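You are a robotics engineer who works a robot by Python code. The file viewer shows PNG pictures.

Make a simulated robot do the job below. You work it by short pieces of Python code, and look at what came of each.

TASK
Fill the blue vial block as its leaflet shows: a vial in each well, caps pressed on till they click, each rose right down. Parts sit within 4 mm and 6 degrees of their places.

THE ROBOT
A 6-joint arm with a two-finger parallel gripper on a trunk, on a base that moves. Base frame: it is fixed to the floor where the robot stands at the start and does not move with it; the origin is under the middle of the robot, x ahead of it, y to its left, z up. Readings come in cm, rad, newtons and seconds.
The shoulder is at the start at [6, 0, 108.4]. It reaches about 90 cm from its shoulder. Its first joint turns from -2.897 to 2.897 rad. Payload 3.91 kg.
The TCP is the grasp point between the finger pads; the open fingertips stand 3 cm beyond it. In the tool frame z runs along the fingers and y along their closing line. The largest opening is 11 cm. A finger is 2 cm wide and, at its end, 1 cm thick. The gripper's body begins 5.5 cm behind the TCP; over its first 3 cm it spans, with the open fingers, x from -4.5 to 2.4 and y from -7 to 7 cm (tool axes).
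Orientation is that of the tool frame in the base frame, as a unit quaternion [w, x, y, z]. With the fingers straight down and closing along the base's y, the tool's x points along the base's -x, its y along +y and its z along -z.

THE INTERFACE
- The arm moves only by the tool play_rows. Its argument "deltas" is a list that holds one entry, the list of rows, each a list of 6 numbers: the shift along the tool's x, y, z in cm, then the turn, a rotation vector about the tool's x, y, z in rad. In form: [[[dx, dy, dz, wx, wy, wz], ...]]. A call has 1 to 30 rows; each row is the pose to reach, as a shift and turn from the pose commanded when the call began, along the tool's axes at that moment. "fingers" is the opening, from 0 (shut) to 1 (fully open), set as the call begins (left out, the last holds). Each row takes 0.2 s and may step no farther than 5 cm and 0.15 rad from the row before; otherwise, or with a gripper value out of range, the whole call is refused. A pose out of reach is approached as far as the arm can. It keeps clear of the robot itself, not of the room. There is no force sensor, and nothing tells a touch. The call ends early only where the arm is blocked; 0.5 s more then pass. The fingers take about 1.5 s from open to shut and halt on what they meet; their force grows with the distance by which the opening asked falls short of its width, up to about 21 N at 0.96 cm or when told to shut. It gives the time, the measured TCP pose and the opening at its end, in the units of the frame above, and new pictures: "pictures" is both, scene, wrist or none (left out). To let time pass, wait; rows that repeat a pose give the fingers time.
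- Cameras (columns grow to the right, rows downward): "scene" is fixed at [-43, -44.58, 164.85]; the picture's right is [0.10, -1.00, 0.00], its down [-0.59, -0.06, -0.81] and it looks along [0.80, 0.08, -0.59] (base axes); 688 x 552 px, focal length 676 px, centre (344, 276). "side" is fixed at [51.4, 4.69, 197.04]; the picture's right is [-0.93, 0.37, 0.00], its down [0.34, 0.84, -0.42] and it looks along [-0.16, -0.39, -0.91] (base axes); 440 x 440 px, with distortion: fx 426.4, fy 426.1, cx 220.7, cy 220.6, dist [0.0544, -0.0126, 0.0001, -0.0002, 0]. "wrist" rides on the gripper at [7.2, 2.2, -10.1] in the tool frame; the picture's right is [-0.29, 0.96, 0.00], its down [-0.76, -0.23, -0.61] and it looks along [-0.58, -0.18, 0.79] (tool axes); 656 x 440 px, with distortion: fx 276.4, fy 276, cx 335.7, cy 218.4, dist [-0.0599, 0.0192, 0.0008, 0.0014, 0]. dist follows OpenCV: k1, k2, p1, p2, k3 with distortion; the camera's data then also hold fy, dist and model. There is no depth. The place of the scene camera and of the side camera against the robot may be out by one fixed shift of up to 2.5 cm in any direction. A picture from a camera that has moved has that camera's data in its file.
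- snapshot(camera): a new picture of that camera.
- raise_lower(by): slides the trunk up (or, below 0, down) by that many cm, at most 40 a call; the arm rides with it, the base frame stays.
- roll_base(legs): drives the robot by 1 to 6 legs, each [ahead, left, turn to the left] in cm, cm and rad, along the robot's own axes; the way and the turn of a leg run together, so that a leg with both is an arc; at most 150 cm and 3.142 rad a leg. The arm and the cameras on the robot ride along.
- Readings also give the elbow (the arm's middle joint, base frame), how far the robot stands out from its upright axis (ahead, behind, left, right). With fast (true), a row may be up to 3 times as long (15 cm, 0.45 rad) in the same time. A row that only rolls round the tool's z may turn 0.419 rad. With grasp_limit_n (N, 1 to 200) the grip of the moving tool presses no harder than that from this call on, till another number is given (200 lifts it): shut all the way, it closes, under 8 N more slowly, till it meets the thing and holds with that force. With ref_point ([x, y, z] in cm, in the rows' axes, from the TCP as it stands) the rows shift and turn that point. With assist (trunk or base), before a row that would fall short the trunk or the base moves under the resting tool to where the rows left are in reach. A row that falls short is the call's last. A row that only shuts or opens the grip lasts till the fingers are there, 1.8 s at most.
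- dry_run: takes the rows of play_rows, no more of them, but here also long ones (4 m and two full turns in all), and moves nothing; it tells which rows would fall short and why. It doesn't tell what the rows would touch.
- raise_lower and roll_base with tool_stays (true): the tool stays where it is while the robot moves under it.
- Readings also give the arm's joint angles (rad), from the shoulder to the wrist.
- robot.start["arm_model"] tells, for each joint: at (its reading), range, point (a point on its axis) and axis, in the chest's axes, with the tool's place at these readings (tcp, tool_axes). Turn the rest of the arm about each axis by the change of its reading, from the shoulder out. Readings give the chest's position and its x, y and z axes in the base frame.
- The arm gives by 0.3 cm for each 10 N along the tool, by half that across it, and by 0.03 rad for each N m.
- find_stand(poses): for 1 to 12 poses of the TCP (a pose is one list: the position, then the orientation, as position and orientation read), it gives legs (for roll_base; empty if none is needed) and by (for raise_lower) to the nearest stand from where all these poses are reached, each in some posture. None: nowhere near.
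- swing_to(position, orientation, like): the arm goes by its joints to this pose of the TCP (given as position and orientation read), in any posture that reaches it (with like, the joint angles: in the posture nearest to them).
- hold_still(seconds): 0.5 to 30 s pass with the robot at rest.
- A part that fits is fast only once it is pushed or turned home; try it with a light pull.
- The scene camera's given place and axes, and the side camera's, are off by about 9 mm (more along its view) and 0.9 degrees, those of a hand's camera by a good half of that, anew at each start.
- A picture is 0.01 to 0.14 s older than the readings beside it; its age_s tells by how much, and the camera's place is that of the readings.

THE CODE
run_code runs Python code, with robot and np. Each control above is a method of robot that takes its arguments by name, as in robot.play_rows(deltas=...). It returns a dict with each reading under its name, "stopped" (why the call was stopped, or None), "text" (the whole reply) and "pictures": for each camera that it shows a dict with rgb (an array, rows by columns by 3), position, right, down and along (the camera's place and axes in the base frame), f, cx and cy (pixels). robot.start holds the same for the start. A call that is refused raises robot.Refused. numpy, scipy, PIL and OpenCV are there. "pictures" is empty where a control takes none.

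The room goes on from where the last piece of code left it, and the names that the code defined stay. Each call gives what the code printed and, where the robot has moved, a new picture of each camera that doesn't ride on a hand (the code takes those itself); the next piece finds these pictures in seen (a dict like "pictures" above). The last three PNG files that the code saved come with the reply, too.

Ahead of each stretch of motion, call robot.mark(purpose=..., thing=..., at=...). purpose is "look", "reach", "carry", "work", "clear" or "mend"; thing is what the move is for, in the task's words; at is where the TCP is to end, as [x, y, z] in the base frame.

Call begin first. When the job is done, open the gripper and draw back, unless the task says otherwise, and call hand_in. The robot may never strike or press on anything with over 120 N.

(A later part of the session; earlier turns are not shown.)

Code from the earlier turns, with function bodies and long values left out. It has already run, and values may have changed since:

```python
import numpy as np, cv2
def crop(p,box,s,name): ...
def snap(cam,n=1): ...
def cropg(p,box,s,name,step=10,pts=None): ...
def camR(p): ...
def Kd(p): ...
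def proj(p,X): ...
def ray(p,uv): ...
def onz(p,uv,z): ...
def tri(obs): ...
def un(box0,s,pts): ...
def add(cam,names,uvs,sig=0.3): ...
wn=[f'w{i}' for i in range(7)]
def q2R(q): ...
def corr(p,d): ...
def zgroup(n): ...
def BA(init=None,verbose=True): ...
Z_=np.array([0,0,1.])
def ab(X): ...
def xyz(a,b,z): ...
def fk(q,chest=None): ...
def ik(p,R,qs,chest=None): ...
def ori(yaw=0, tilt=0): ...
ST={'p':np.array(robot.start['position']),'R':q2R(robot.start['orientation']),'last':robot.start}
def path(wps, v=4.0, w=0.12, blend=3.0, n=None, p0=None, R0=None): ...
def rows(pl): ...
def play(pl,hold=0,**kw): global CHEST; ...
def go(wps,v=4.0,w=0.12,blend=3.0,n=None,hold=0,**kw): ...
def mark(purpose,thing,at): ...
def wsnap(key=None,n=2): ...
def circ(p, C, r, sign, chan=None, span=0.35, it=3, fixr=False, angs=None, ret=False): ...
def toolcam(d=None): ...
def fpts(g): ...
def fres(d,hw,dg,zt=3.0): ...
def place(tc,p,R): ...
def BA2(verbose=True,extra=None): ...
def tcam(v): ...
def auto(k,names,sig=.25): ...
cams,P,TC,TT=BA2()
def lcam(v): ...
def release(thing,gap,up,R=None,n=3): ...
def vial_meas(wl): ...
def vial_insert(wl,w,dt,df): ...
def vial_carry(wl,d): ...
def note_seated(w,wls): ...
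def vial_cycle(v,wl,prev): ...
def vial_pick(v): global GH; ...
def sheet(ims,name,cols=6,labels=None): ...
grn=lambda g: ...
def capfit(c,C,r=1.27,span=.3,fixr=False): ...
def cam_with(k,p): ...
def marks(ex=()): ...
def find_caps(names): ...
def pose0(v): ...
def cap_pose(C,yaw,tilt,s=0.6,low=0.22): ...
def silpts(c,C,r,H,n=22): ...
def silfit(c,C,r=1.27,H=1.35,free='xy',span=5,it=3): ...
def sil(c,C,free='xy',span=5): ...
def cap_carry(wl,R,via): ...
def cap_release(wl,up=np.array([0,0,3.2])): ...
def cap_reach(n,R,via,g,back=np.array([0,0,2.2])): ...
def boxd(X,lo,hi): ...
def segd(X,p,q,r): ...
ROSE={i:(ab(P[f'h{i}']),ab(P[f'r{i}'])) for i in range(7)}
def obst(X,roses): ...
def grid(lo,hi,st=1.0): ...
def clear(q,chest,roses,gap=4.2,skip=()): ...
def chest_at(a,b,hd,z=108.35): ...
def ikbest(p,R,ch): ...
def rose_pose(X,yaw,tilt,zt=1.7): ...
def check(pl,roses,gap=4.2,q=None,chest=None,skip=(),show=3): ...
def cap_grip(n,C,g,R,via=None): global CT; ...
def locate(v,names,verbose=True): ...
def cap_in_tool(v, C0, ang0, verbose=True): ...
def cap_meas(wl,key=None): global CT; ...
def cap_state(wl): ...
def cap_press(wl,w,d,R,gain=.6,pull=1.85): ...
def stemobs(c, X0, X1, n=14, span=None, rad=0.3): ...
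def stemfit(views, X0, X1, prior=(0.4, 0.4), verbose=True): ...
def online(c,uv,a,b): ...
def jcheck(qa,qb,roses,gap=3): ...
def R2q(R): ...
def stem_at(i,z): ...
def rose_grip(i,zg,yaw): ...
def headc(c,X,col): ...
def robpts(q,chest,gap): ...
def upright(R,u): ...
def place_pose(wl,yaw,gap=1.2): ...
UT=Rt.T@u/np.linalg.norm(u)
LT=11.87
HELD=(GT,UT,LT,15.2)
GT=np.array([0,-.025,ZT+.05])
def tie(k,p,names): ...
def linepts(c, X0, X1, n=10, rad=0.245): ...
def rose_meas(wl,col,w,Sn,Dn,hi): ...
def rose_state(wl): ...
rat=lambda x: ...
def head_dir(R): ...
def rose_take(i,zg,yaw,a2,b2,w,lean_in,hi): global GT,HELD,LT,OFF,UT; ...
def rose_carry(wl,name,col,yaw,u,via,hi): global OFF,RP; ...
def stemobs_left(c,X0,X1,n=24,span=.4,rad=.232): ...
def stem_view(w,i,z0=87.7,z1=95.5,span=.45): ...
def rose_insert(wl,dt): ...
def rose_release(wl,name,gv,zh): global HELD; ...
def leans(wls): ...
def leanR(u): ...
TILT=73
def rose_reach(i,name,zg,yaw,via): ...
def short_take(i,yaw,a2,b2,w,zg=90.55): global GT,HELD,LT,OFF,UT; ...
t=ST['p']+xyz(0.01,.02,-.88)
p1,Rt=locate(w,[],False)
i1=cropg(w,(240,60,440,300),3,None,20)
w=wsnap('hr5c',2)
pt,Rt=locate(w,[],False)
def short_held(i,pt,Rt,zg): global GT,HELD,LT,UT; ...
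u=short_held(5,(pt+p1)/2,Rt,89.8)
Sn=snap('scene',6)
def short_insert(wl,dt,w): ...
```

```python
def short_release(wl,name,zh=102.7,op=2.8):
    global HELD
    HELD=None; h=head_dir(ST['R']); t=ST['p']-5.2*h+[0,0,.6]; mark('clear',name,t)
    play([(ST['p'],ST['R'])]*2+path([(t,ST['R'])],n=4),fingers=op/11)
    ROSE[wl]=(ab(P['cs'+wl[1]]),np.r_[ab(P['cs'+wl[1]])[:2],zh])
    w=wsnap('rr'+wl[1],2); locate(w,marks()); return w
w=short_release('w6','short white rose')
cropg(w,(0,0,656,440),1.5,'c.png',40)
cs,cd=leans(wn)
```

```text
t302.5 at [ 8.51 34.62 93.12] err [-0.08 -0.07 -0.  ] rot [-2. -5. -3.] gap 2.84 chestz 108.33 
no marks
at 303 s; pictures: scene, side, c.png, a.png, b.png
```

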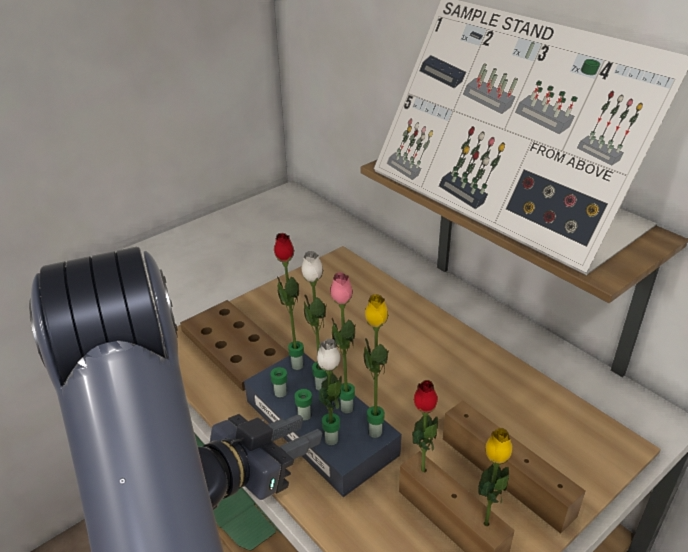

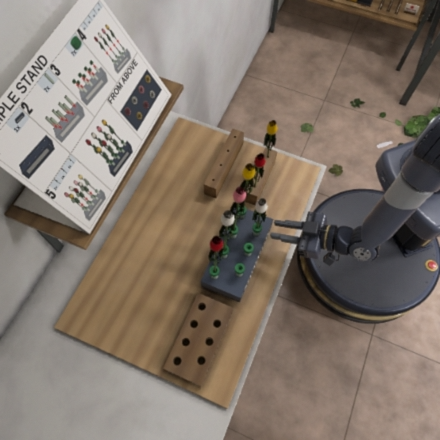

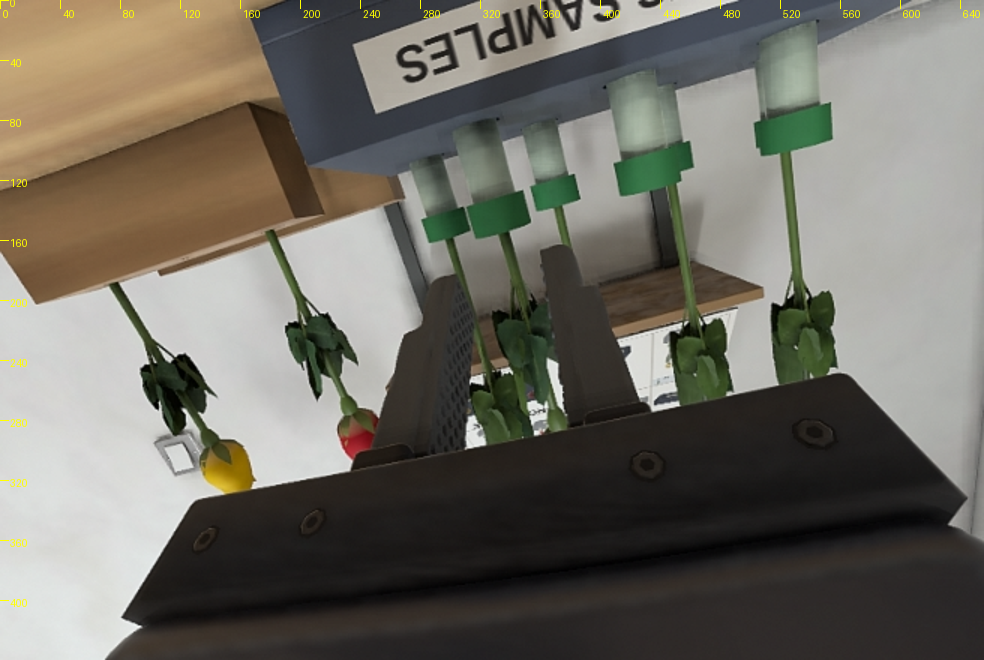

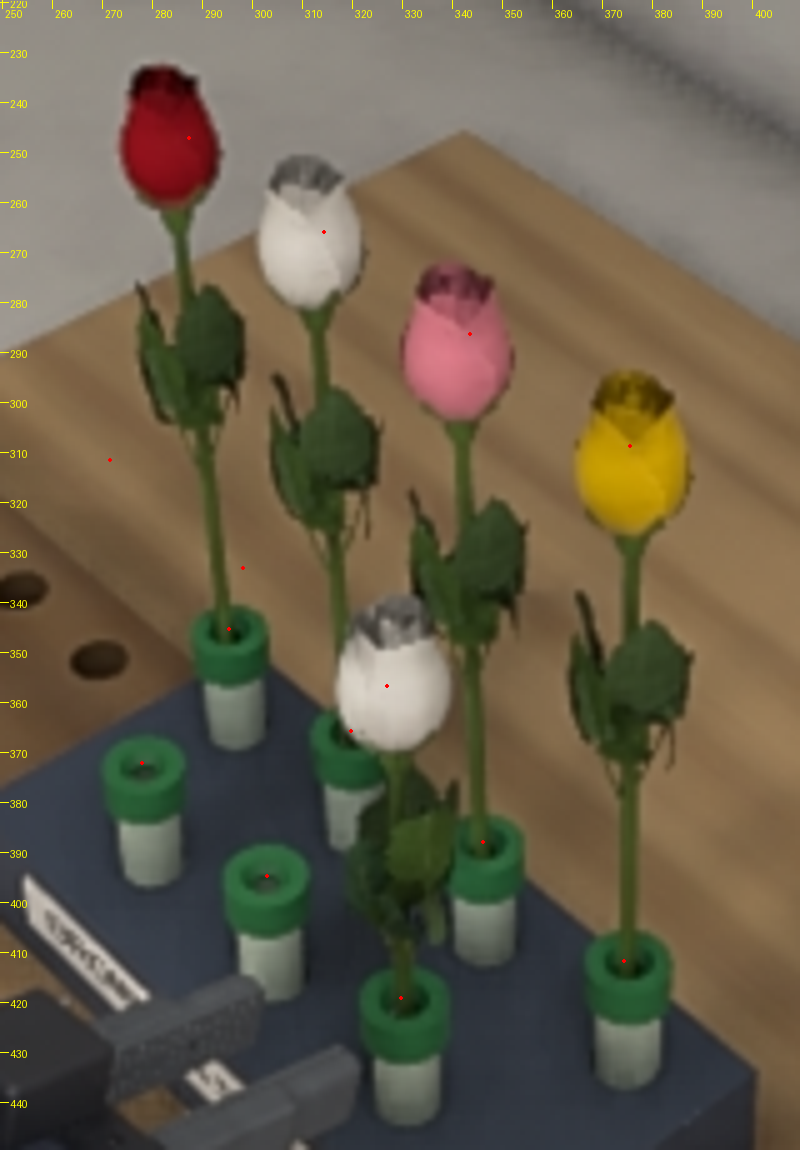

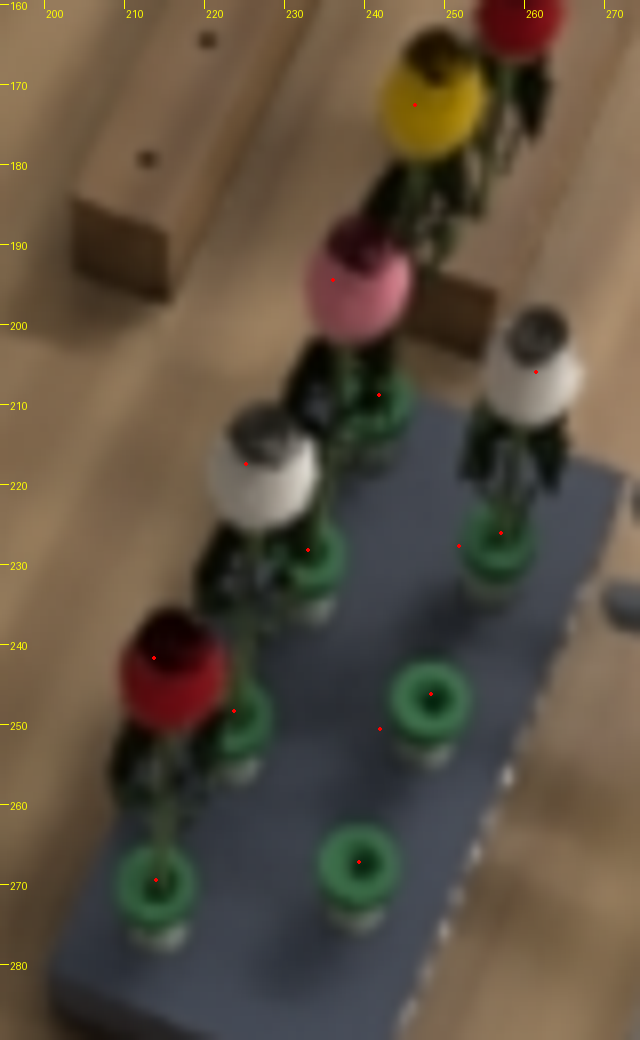

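```python
for nm,s,d in (('red',(283.5,246.5),(216.2,243.2)),('white',(311.7,266),(227.5,217.8)),('pink',(341,287.6),(239.4,194.4)),('yellow',(376,310),(248.6,171.2)),('swhite',(328.2,354.3),(261.3,205.3))):
    X=tri([(cs,s),(cd,d)]); 
    X=X[0] if isinstance(X,tuple) else X
    print(nm,np.round(ab(X),2))
print([ (k,np.round(ab(P[k]),2)) for k in wn])
print(w.keys())
```

```text
red [ -8.2   46.9  110.05]
white [ -1.57  46.99 110.03]
pink [  5.02  46.79 110.04]
yellow [ 11.63  47.11 110.03]
swhite [  7.99  41.82 103.04]
[('w0', array([-8.03, 47.52, 86.13])), ('w1', array([-1.63, 47.5 , 86.13])), ('w2', array([ 4.78, 47.49, 86.13])), ('w3', array([11.18, 47.47, 86.13])), ('w4', array([-4.86, 41.71, 86.13])), ('w5', array([ 1.55, 41.69, 86.13])), ('w6', array([ 7.96, 41.68, 86.13]))]
dict_keys(['position', 'right', 'down', 'along', 'f', 'cx', 'cy', 'fy', 'dist', 'model', 'age_s', 'rgb', 'p', 'R', 'gap', 'cp', 'cR', 'T'])
at 303 s; pictures: none, as the robot has not moved
```

```python
w,a2,b2,ob=rose_reach(4,'short red rose',89.7,6,[(xyz(14.5,36.0,93.3),ori(5,TILT))])
```

```text
rows 7 ik err 0.00 max dq [0.09 0.03 0.   0.08 0.12 0.04 0.08] q end [-0.05  1.02  0.    2.08  0.72 -1.24 -0.03] min|q6| 1.13
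 closest [(2.3, ('cam', 'table'), 6), (2.5, ('fing', 'rose4'), 6), (3.3, ('fing', 'rosew6'), 1), (3.4, ('fing', 'holdS'), 6)]
 rows 3 ik err 0.00 max dq [0.05 0.   0.   0.05 0.04 0.04 0.03] q end [ 0.04  1.02  0.    1.99  0.66 -1.17 -0.08] min|q6| 1.17
 closest [(1.9, ('fing', 'holdS'), 1), (2.2, ('cam', 'table'), 0), (3.5, ('body', 'block'), 2)]
t304.4 at [21.6  41.39 90.15] err [-0.2  -0.06 -0.07] rot [-2.  1. -1.] gap 2.42 chestz 108.33 
 stem 4 both 20 foot [21.29 47.23 87.6 ] shift [ 0.01 -0.    0.  ] [ 0.01 -0.01  0.  ] lean [ -2.12  -2.24 100.  ]
at 304 s; pictures: scene, side, b.png
```

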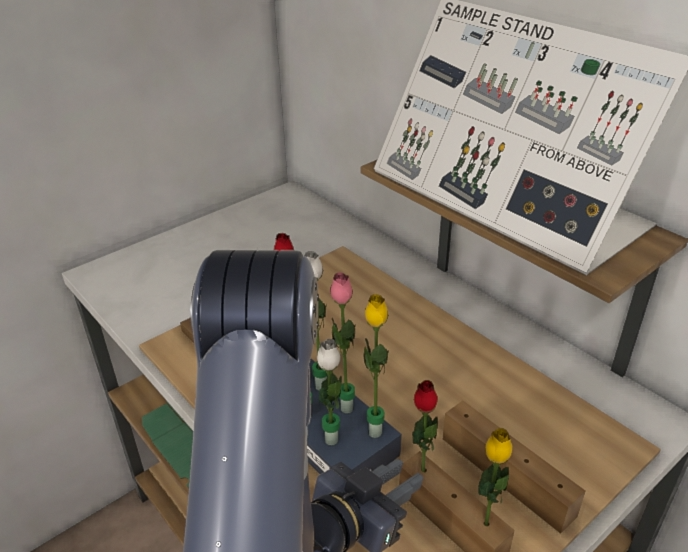

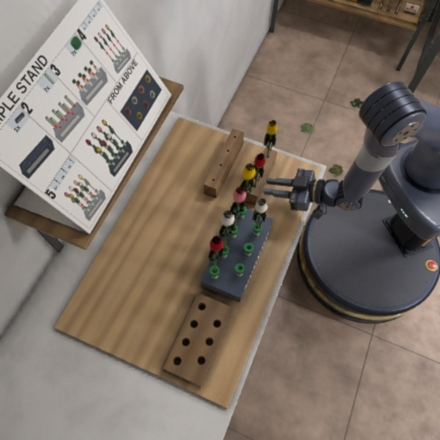

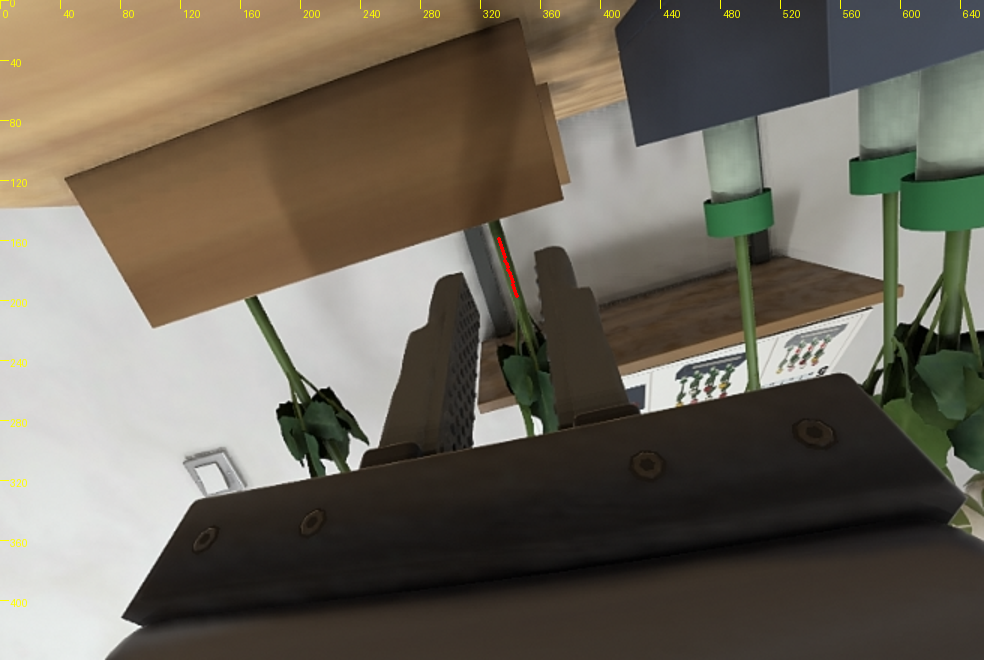

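```python
u=short_take(4,6,a2,b2,w,zg=89.7)
```

```text
t305.8 at [21.61 45.4  90.23] err [ 0.05 -0.08  0.  ] rot [-3. -1.  2.] gap 2.42 chestz 108.33 
 stem 4 left 17 foot [21.24 47.22 87.6 ] shift [-0.05 -0.01  0.  ] [ 0.   -0.01  0.  ] lean [ -0.2   -2.17 100.  ]
 hole axis off the pads by 0.03
t306.6 at [21.61 45.37 90.18] err [ 0.05 -0.1  -0.05] rot [-2. -2.  3.] gap 0.41 chestz 108.33 
 grip [-0.   -0.03  1.85] below grip 8.30
at 307 s; pictures: scene, side, c.png
```

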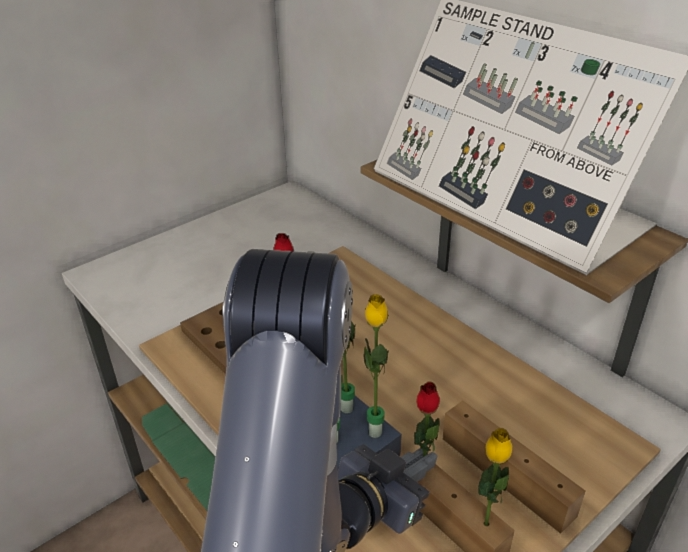

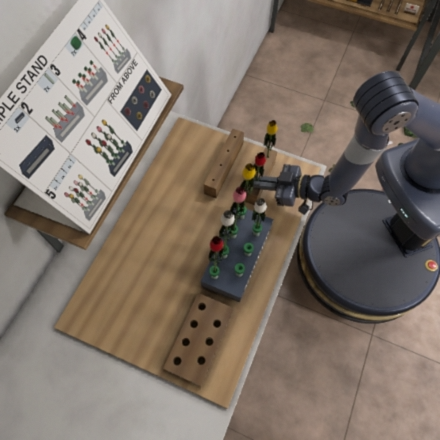

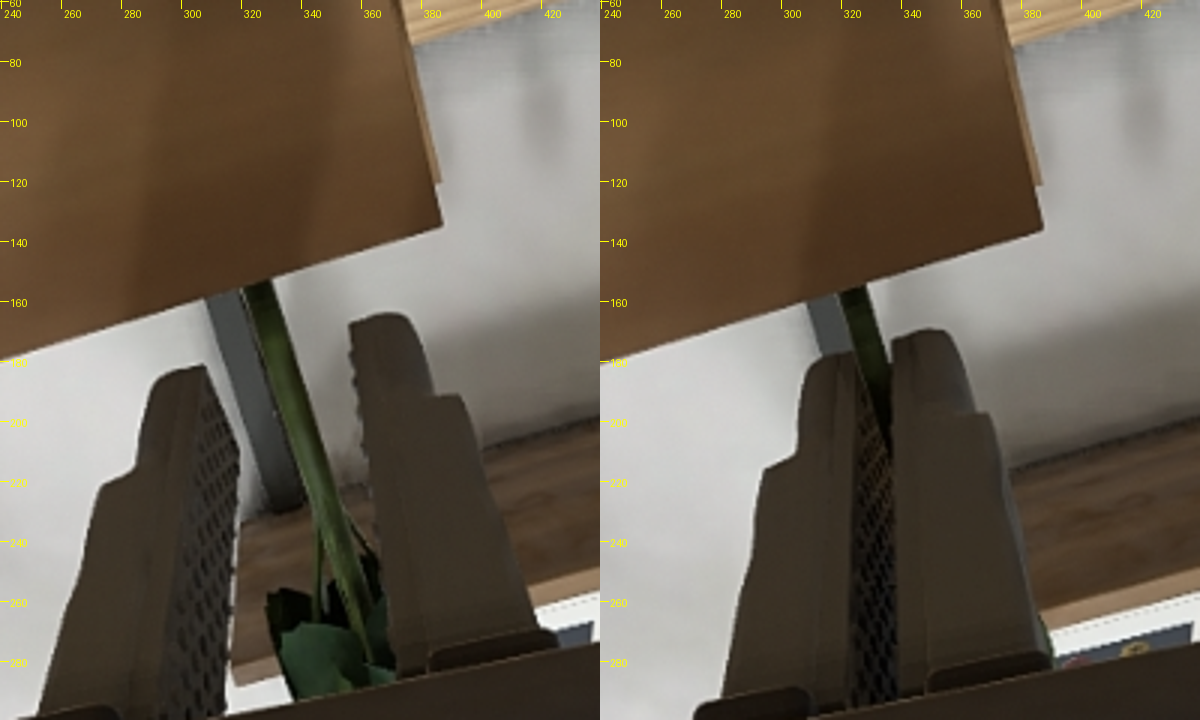

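```python
HELD=(GT,UT,LT,11.6)
dt,ln=rose_carry('w5','short red rose','red',5,u,[(xyz(18.5,38.5,101.0),ori(5,TILT)),(xyz(8.5,34.8,101.6),ori(5,TILT)),(xyz(2.2,36.0,101.8),ori(5,TILT))],11.7)
```

```text
rows 13 ik err 0.00 max dq [0.11 0.11 0.   0.11 0.13 0.07 0.08] q end [-0.4   0.85  0.    1.6   1.4  -1.02 -0.72] min|q6| 1.00
 closest [(0.6, ('bloom', 'rosew6'), 8), (1.9, ('bloom', 'rosew1'), 11), (1.9, ('bloom', 'rosew2'), 12), (2.3, ('stem', 'rosew6'), 8), (2.7, ('fing', 'rosew6'), 11)]
Traceback (most recent call last):
  File "code97", line 2, in <module>
    dt,ln=rose_carry('w5','short red rose','red',5,u,[(xyz(18.5,38.5,101.0),ori(5,TILT)),(xyz(8.5,34.8,101.6),ori(5,TILT)),(xyz(2.2,36.0,101.8),ori(5,TILT))],11.7)
          ~~~~~~~~~~^^^^^^^^^^^^^^^^^^^^^^^^^^^^^^^^^^^^^^^^^^^^^^^^^^^^^^^^^^^^^^^^^^^^^^^^^^^^^^^^^^^^^^^^^^^^^^^^^^^^^^^^^^^^^^^^^^^^^^^^^^^^^^^^^^^^^^^^^^^^^^^
  File "code74", line 16, in rose_carry
    q,cl,e=check(pl,ROSE,.4,skip=[('stem','holdT'),('stem','holdS'),('stem','caps'),('stem','table')],show=5); assert cl>.8 and e<.01 and q[5]<0
                                                                                                                      ^^^^^^^^^^^^^^^^^^^^^^^^^^
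AssertionError
at 307 s; pictures: none, as the robot has not moved
```

```python
dt,ln=rose_carry('w5','short red rose','red',5,u,[(xyz(18.0,37.5,101.0),ori(5,TILT)),(xyz(8.5,33.4,101.6),ori(5,TILT)),(xyz(1.9,35.0,101.8),ori(5,TILT))],11.7)
```

```text
rows 14 ik err 0.00 max dq [0.11 0.11 0.   0.11 0.13 0.07 0.07] q end [-0.4   0.85  0.    1.6   1.4  -1.02 -0.72] min|q6| 1.00
 closest [(1.9, ('bloom', 'rosew1'), 12), (1.9, ('bloom', 'rosew2'), 13), (1.9, ('bloom', 'rosew6'), 8), (2.7, ('fing', 'rosew6'), 12), (3.0, ('fing', 'holdS'), 0)]
t310.1 at [  1.23  39.8  100.42] err [-0.35 -0.12  0.09] rot [ 4. -2. -3.] gap 0.41 chestz 108.33 
 tie S [ 0.11 -0.14]
 tie D [ 0.24 -0.3 ]
 pts 10 0 16 head px [array([ 1.2 , -1.27]), array([-0.78,  0.79])] 
 model tip-cap [-0.3  -0.08  1.05] seen tip-cap [-0.3   0.11  1.05] lean [ -0.03  -0.68 100.  ]
at 310 s; pictures: scene, side, b.png, a.png
```

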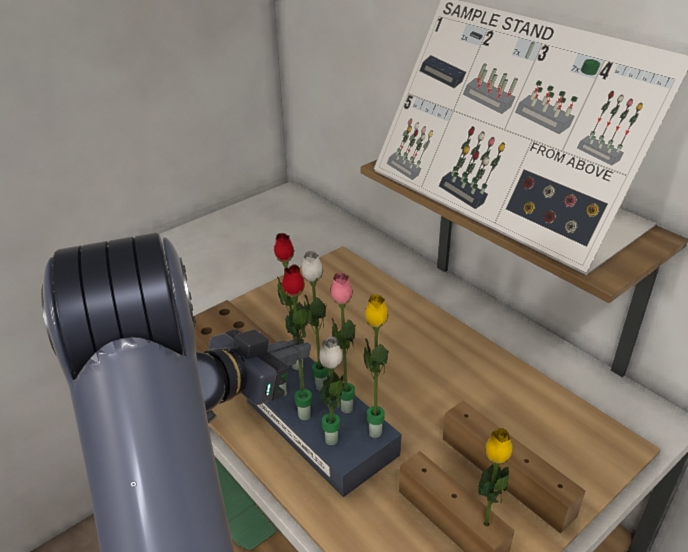

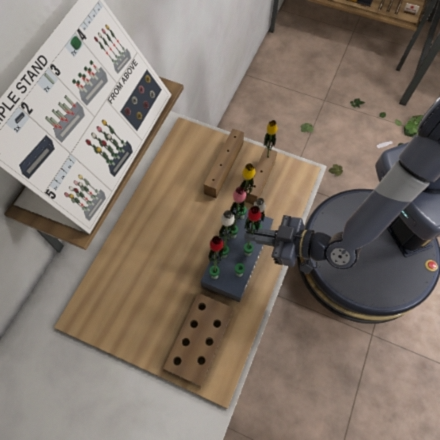

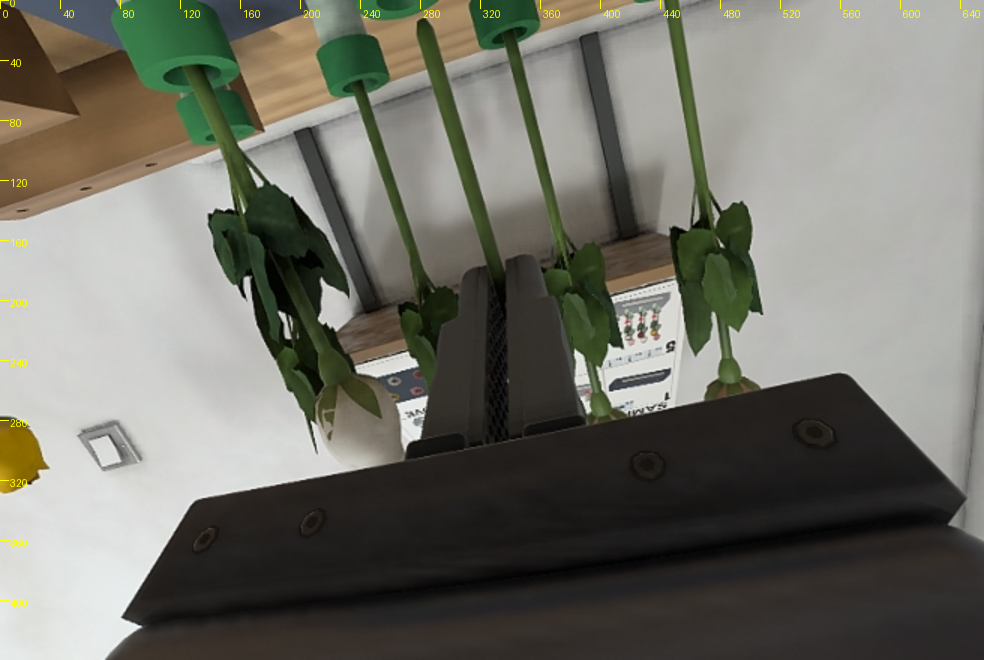

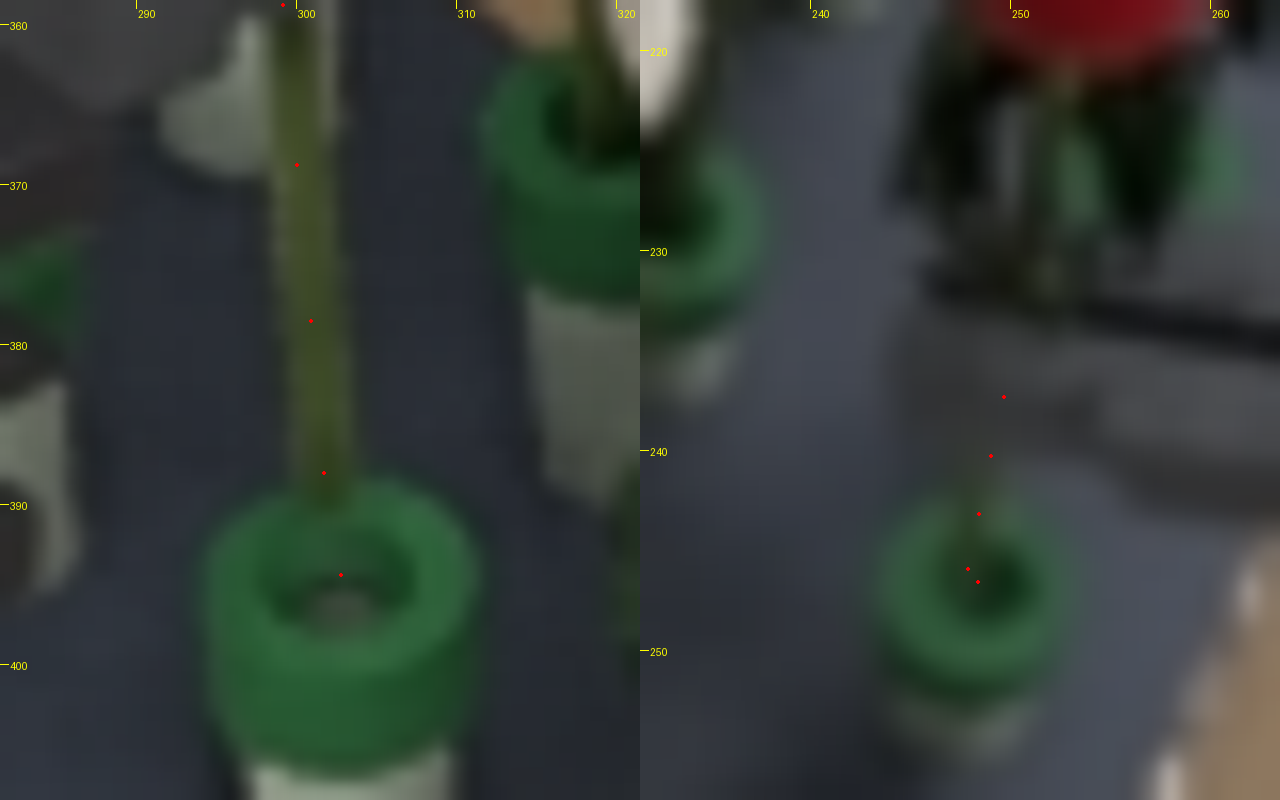

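```python
d2=dt.copy(); d2[:2]*=.75
gv=short_insert('w5',d2,None); print(gv)
```

```text
deepest -6.874267049589831
t311.2 at [ 1.8  39.8  97.97] err [ 0.03 -0.04 -0.1 ] rot [ 4. -2. -3.] gap 0.41 chestz 108.33 
  tip-cap [ 0.2  -0.09 -1.3 ] give [-0.03 -0.06 -0.06]
t312.8 at [ 1.68 39.77 92.39] err [-0.09 -0.08 -0.01] rot [ 7. -3. -4.] gap 0.41 chestz 108.34 
  tip-cap [ 0.16 -0.04 -6.92] give [-0.06 -0.03 -0.  ]
 cap in tool [1.33 0.11 2.16] angle 76.6 inl 50 69
 fingertip over cap 0.13 foot under cap top -6.95
-0.003761335666585524
at 313 s; pictures: scene, side, c.png
```

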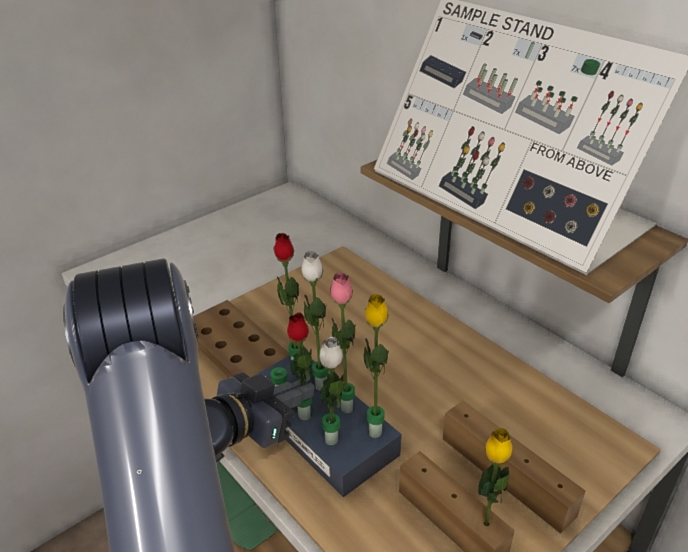

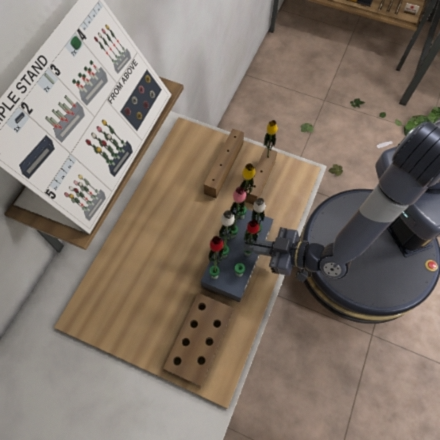

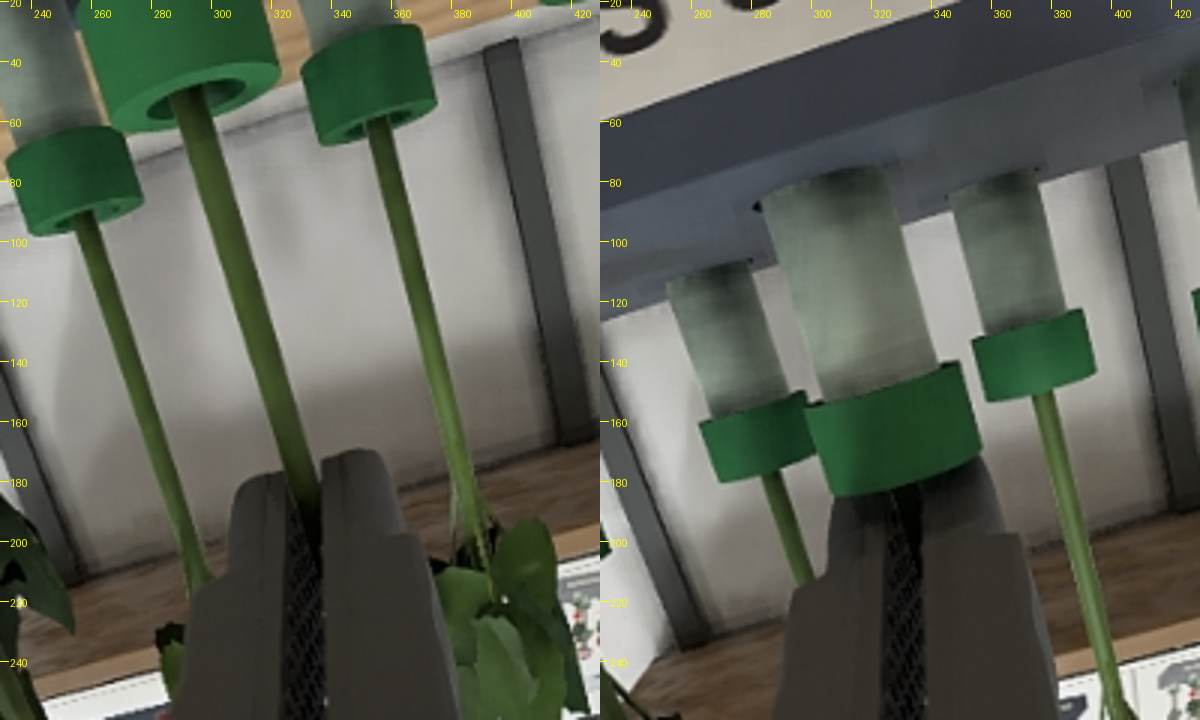

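```python
w=short_release('w5','short red rose')
cropg(w,(0,0,656,440),1.5,'c.png',40)
cs,cd=leans(wn)
X=np.r_[P['w5'][:2],102.7]
print(ab(tri([(c_,headc(c_,X,'red')) for c_ in (cs,cd)])[0]))
```

```text
t315.0 at [ 2.14 34.71 93.03] err [-0.09  0.05  0.03] rot [-0.  3. -1.] gap 2.81 chestz 108.33 
no marks
[  1.85  41.87 102.84]
at 315 s; pictures: scene, side, c.png, a.png, b.png
```

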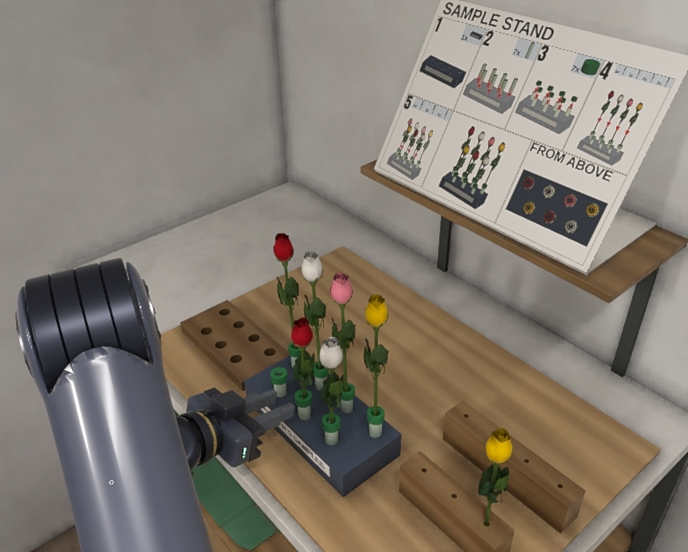

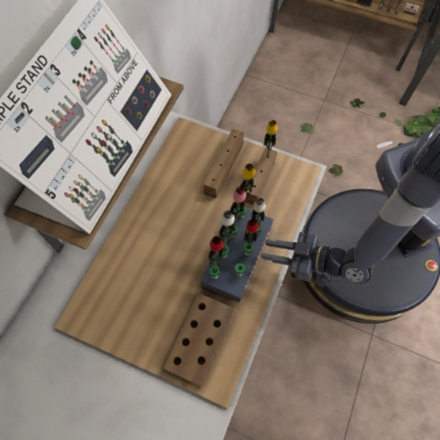

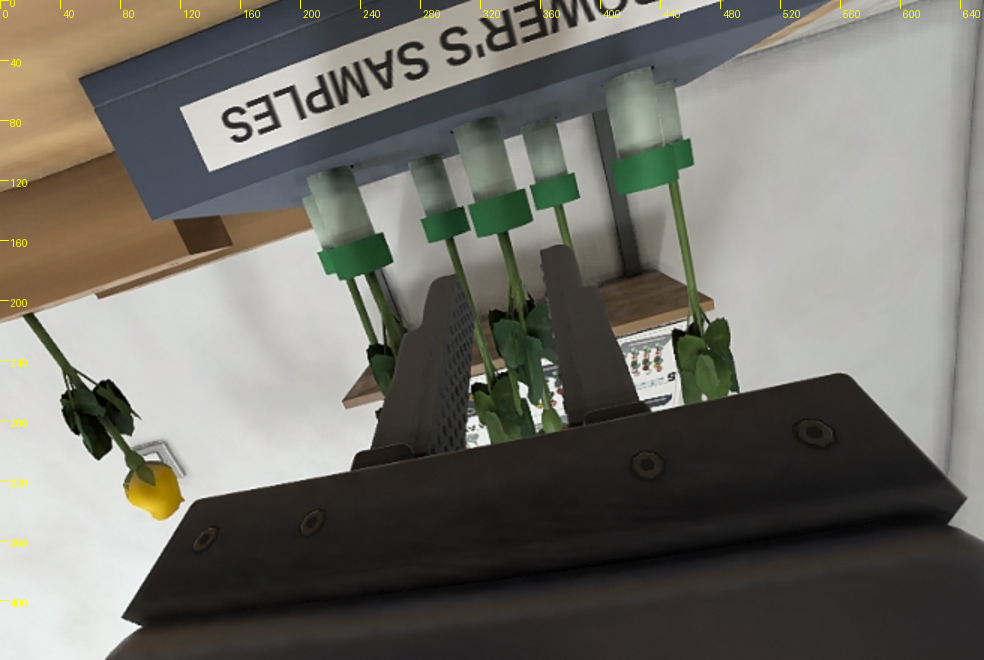

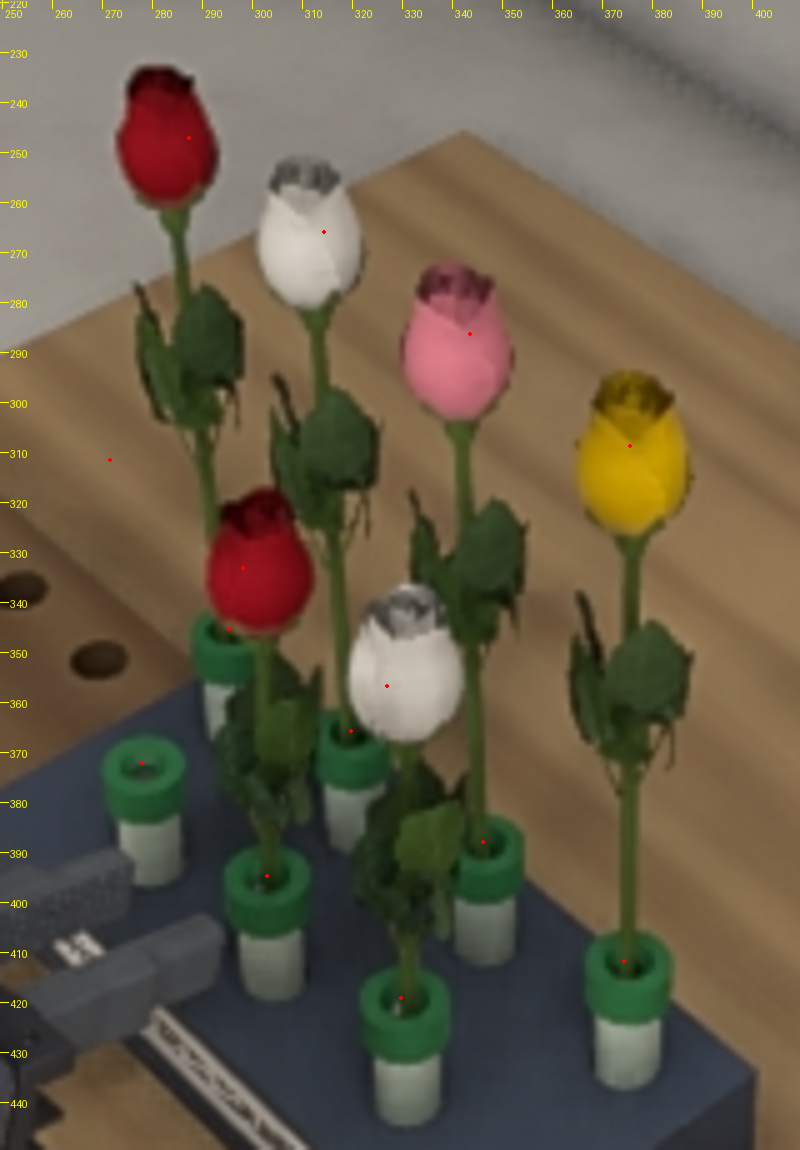

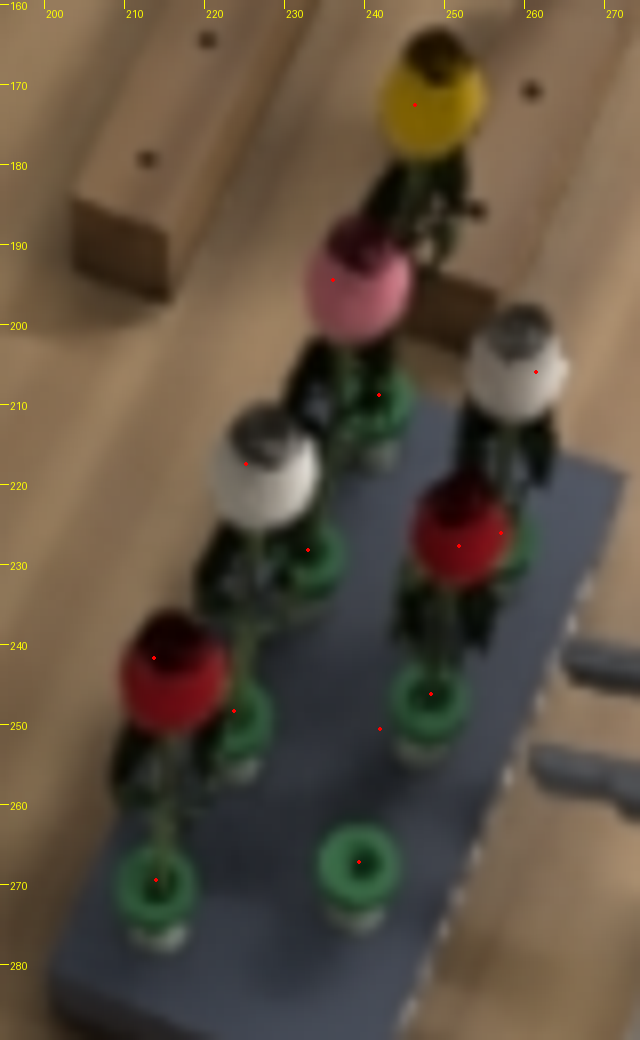

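```python
w,a2,b2,ob=rose_reach(6,'short yellow rose',89.7,6,[(xyz(12,34.8,93.1),ori(5,TILT)),(xyz(23,35.8,92.4),ori(5,TILT))])
```

```text
rows 12 ik err 0.00 max dq [0.16 0.03 0.   0.1  0.16 0.07 0.09] q end [ 0.33  1.06  0.    2.26  0.32 -1.45  0.06] min|q6| 1.12
 closest [(2.3, ('cam', 'table'), 11), (2.6, ('fing', 'rose6'), 11), (3.2, ('fing', 'holdS'), 11), (3.4, ('fing', 'rosew6'), 1)]
 rows 3 ik err 0.00 max dq [0.03 0.02 0.   0.06 0.02 0.07 0.03] q end [ 0.38  1.03  0.    2.16  0.28 -1.32  0.01] min|q6| 1.32
 closest [(1.9, ('fing', 'holdS'), 1), (2.2, ('cam', 'table'), 0), (5.7, ('body', 'holdS'), 2)]
t318.5 at [32.87 41.49 90.18] err [-0.1  -0.21 -0.04] rot [ 1.  0. -4.] gap 2.4 chestz 108.41 
 stem 6 both 19 foot [32.44 47.38 87.6 ] shift [-0.01 -0.    0.  ] [ 0.01 -0.01  0.  ] lean [ -1.74   2.07 100.  ]
at 319 s; pictures: scene, side, b.png
```

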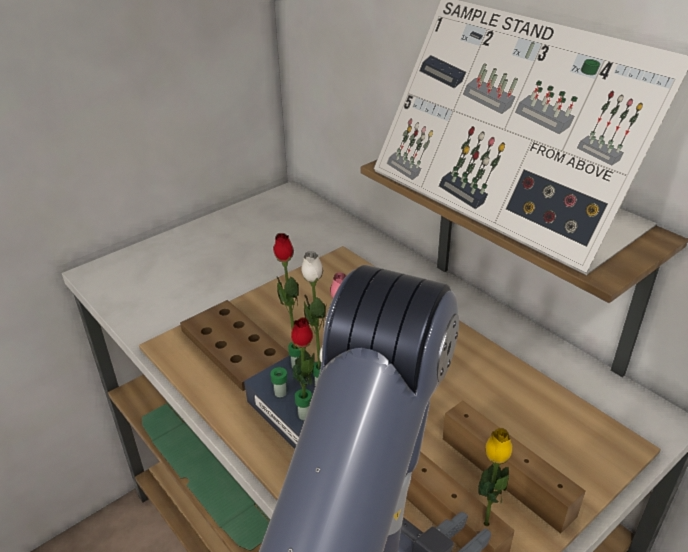

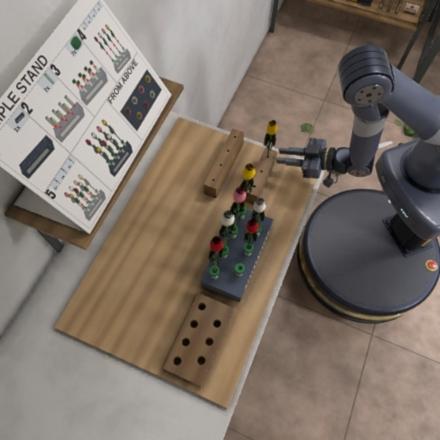

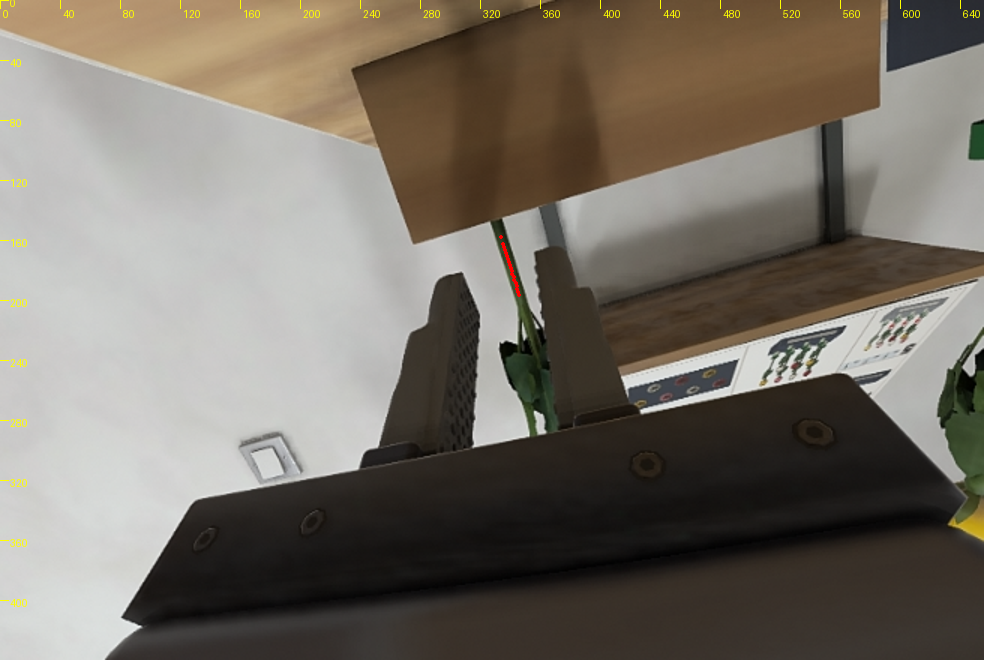

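```python
c=lcam(w)
pts=[stem_at(6,z) for z in (88,89,89.7,90,90.5,91,91.5,92)]
cropg(w,(300,140,380,260),8,'a.png',10,proj(c,pts))
print(np.round(proj(c,pts),1))
```

```text
[[333.  155.6]
 [337.9 171. ]
 [341.2 181.4]
 [342.6 185.8]
 [344.9 193. ]
 [347.1 200.1]
 [349.3 207.1]
 [351.5 213.9]]
at 319 s; pictures: a.png
```

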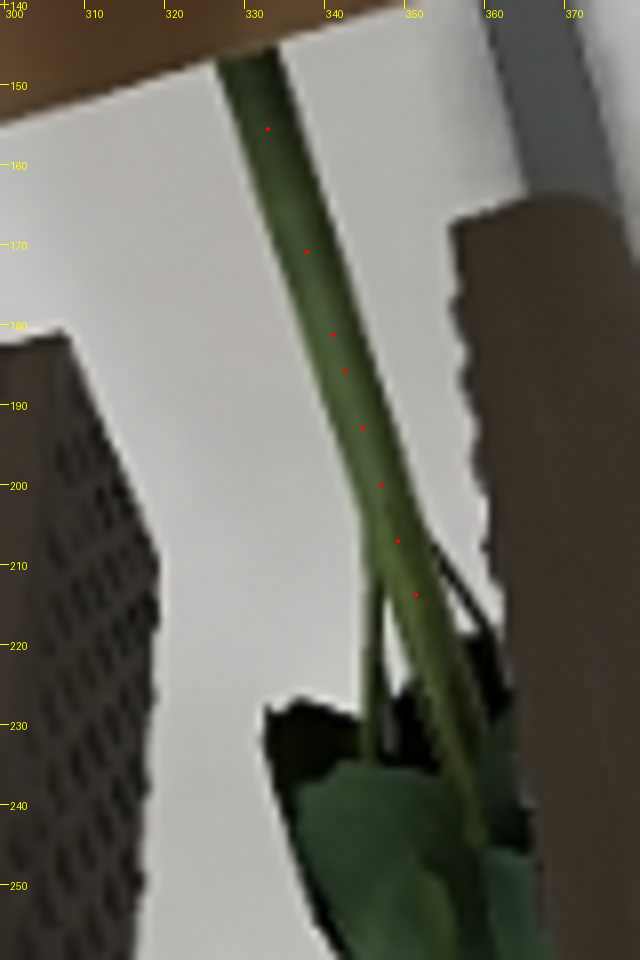

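```python
u=short_take(6,6,a2,b2,w,zg=89.7)
```

```text
t319.7 at [32.54 45.64 90.17] err [-0.12 -0.09 -0.05] rot [-1.  1. -4.] gap 2.4 chestz 108.41 
 stem 6 left 20 foot [32.47 47.37 87.6 ] shift [ 0.02 -0.01  0.  ] [ 0.05 -0.01  0.  ] lean [ -1.24   2.12 100.  ]
 hole axis off the pads by -0.17
t320.5 at [32.52 45.69 90.12] err [-0.14 -0.04 -0.1 ] rot [-4. -1.  1.] gap 0.42 chestz 108.41 
 grip [ 0.   -0.03  1.84] below grip 8.26
at 321 s; pictures: scene, side, c.png
```

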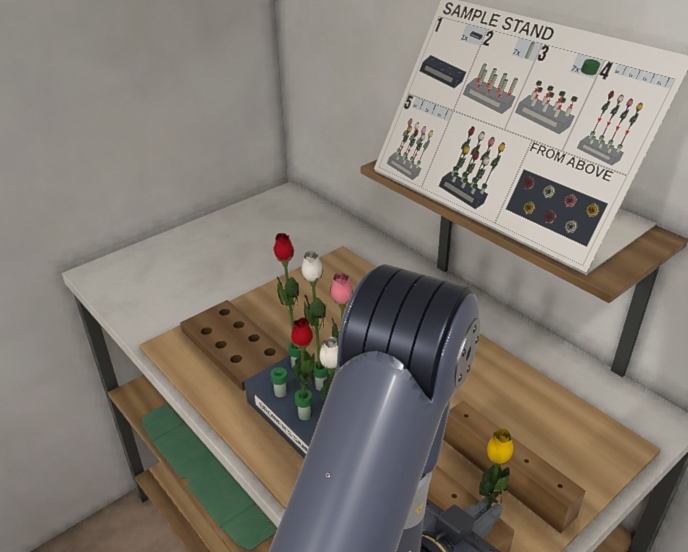

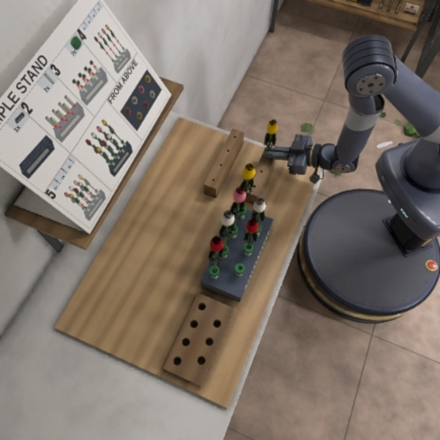

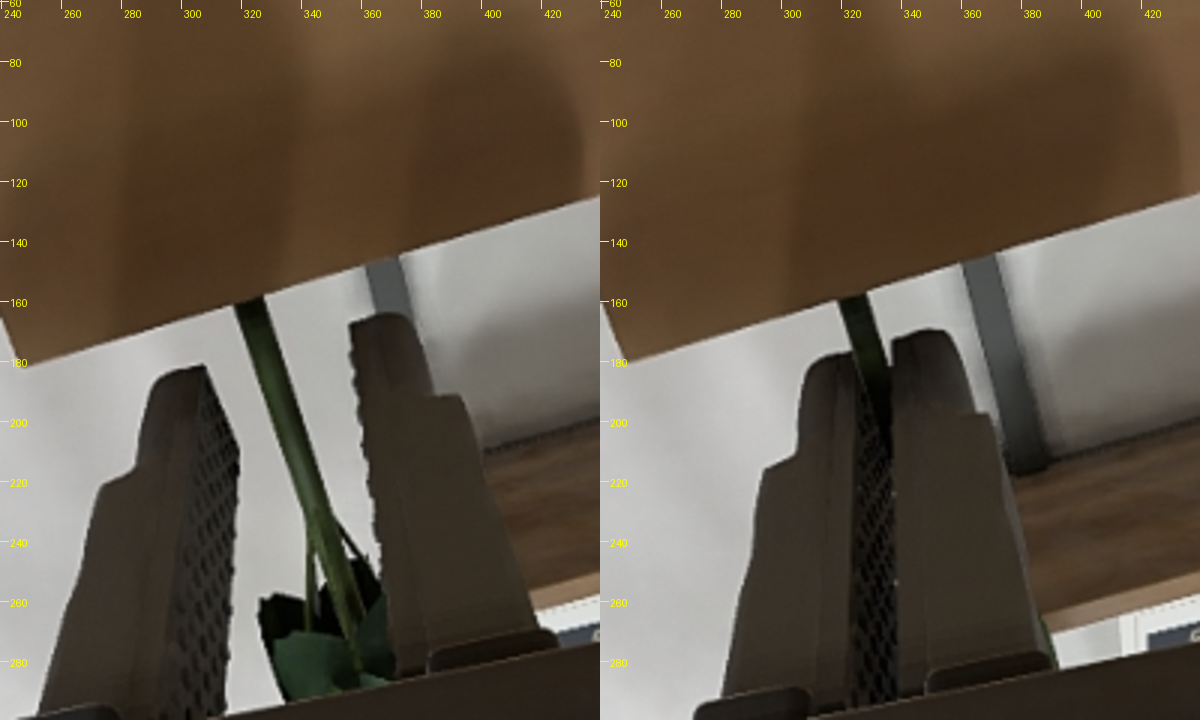

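```python
HELD=(GT,UT,LT,11.6)
dt,ln=rose_carry('w4','short yellow rose','yellow',5,u,[(xyz(26.0,38.5,101.0),ori(5,TILT)),(xyz(10,33.3,101.6),ori(5,TILT)),(xyz(1.5,33.2,101.7),ori(5,TILT)),(xyz(-4.4,35.0,101.8),ori(5,TILT))],11.7)
```

```text
rows 19 ik err 0.00 max dq [0.14 0.13 0.   0.12 0.16 0.1  0.07] q end [-0.45  0.97  0.    1.38  1.46 -1.07 -0.83] min|q6| 1.06
 closest [(1.9, ('bloom', 'rosew1'), 17), (2.1, ('bloom', 'rosew5'), 17), (2.2, ('bloom', 'rosew0'), 18), (2.3, ('bloom', 'rosew6'), 11), (2.5, ('fing', 'rosew5'), 17)]
t325.7 at [ -4.82  39.85 100.27] err [-0.14 -0.07  0.06] rot [-2. -0. -0.] gap 0.41 chestz 108.36 
 tie S [ 0.1  -0.15]
 tie D [ 0.04 -0.43]
 pts 4 0 16 head px [array([ 0.85, -2.94]), array([0.09, 0.78])] 
 model tip-cap [-0.02 -0.11  0.93] seen tip-cap [-0.05 -0.17  0.93] lean [  0.78   0.76 100.  ]
at 326 s; pictures: scene, side, b.png, a.png
```

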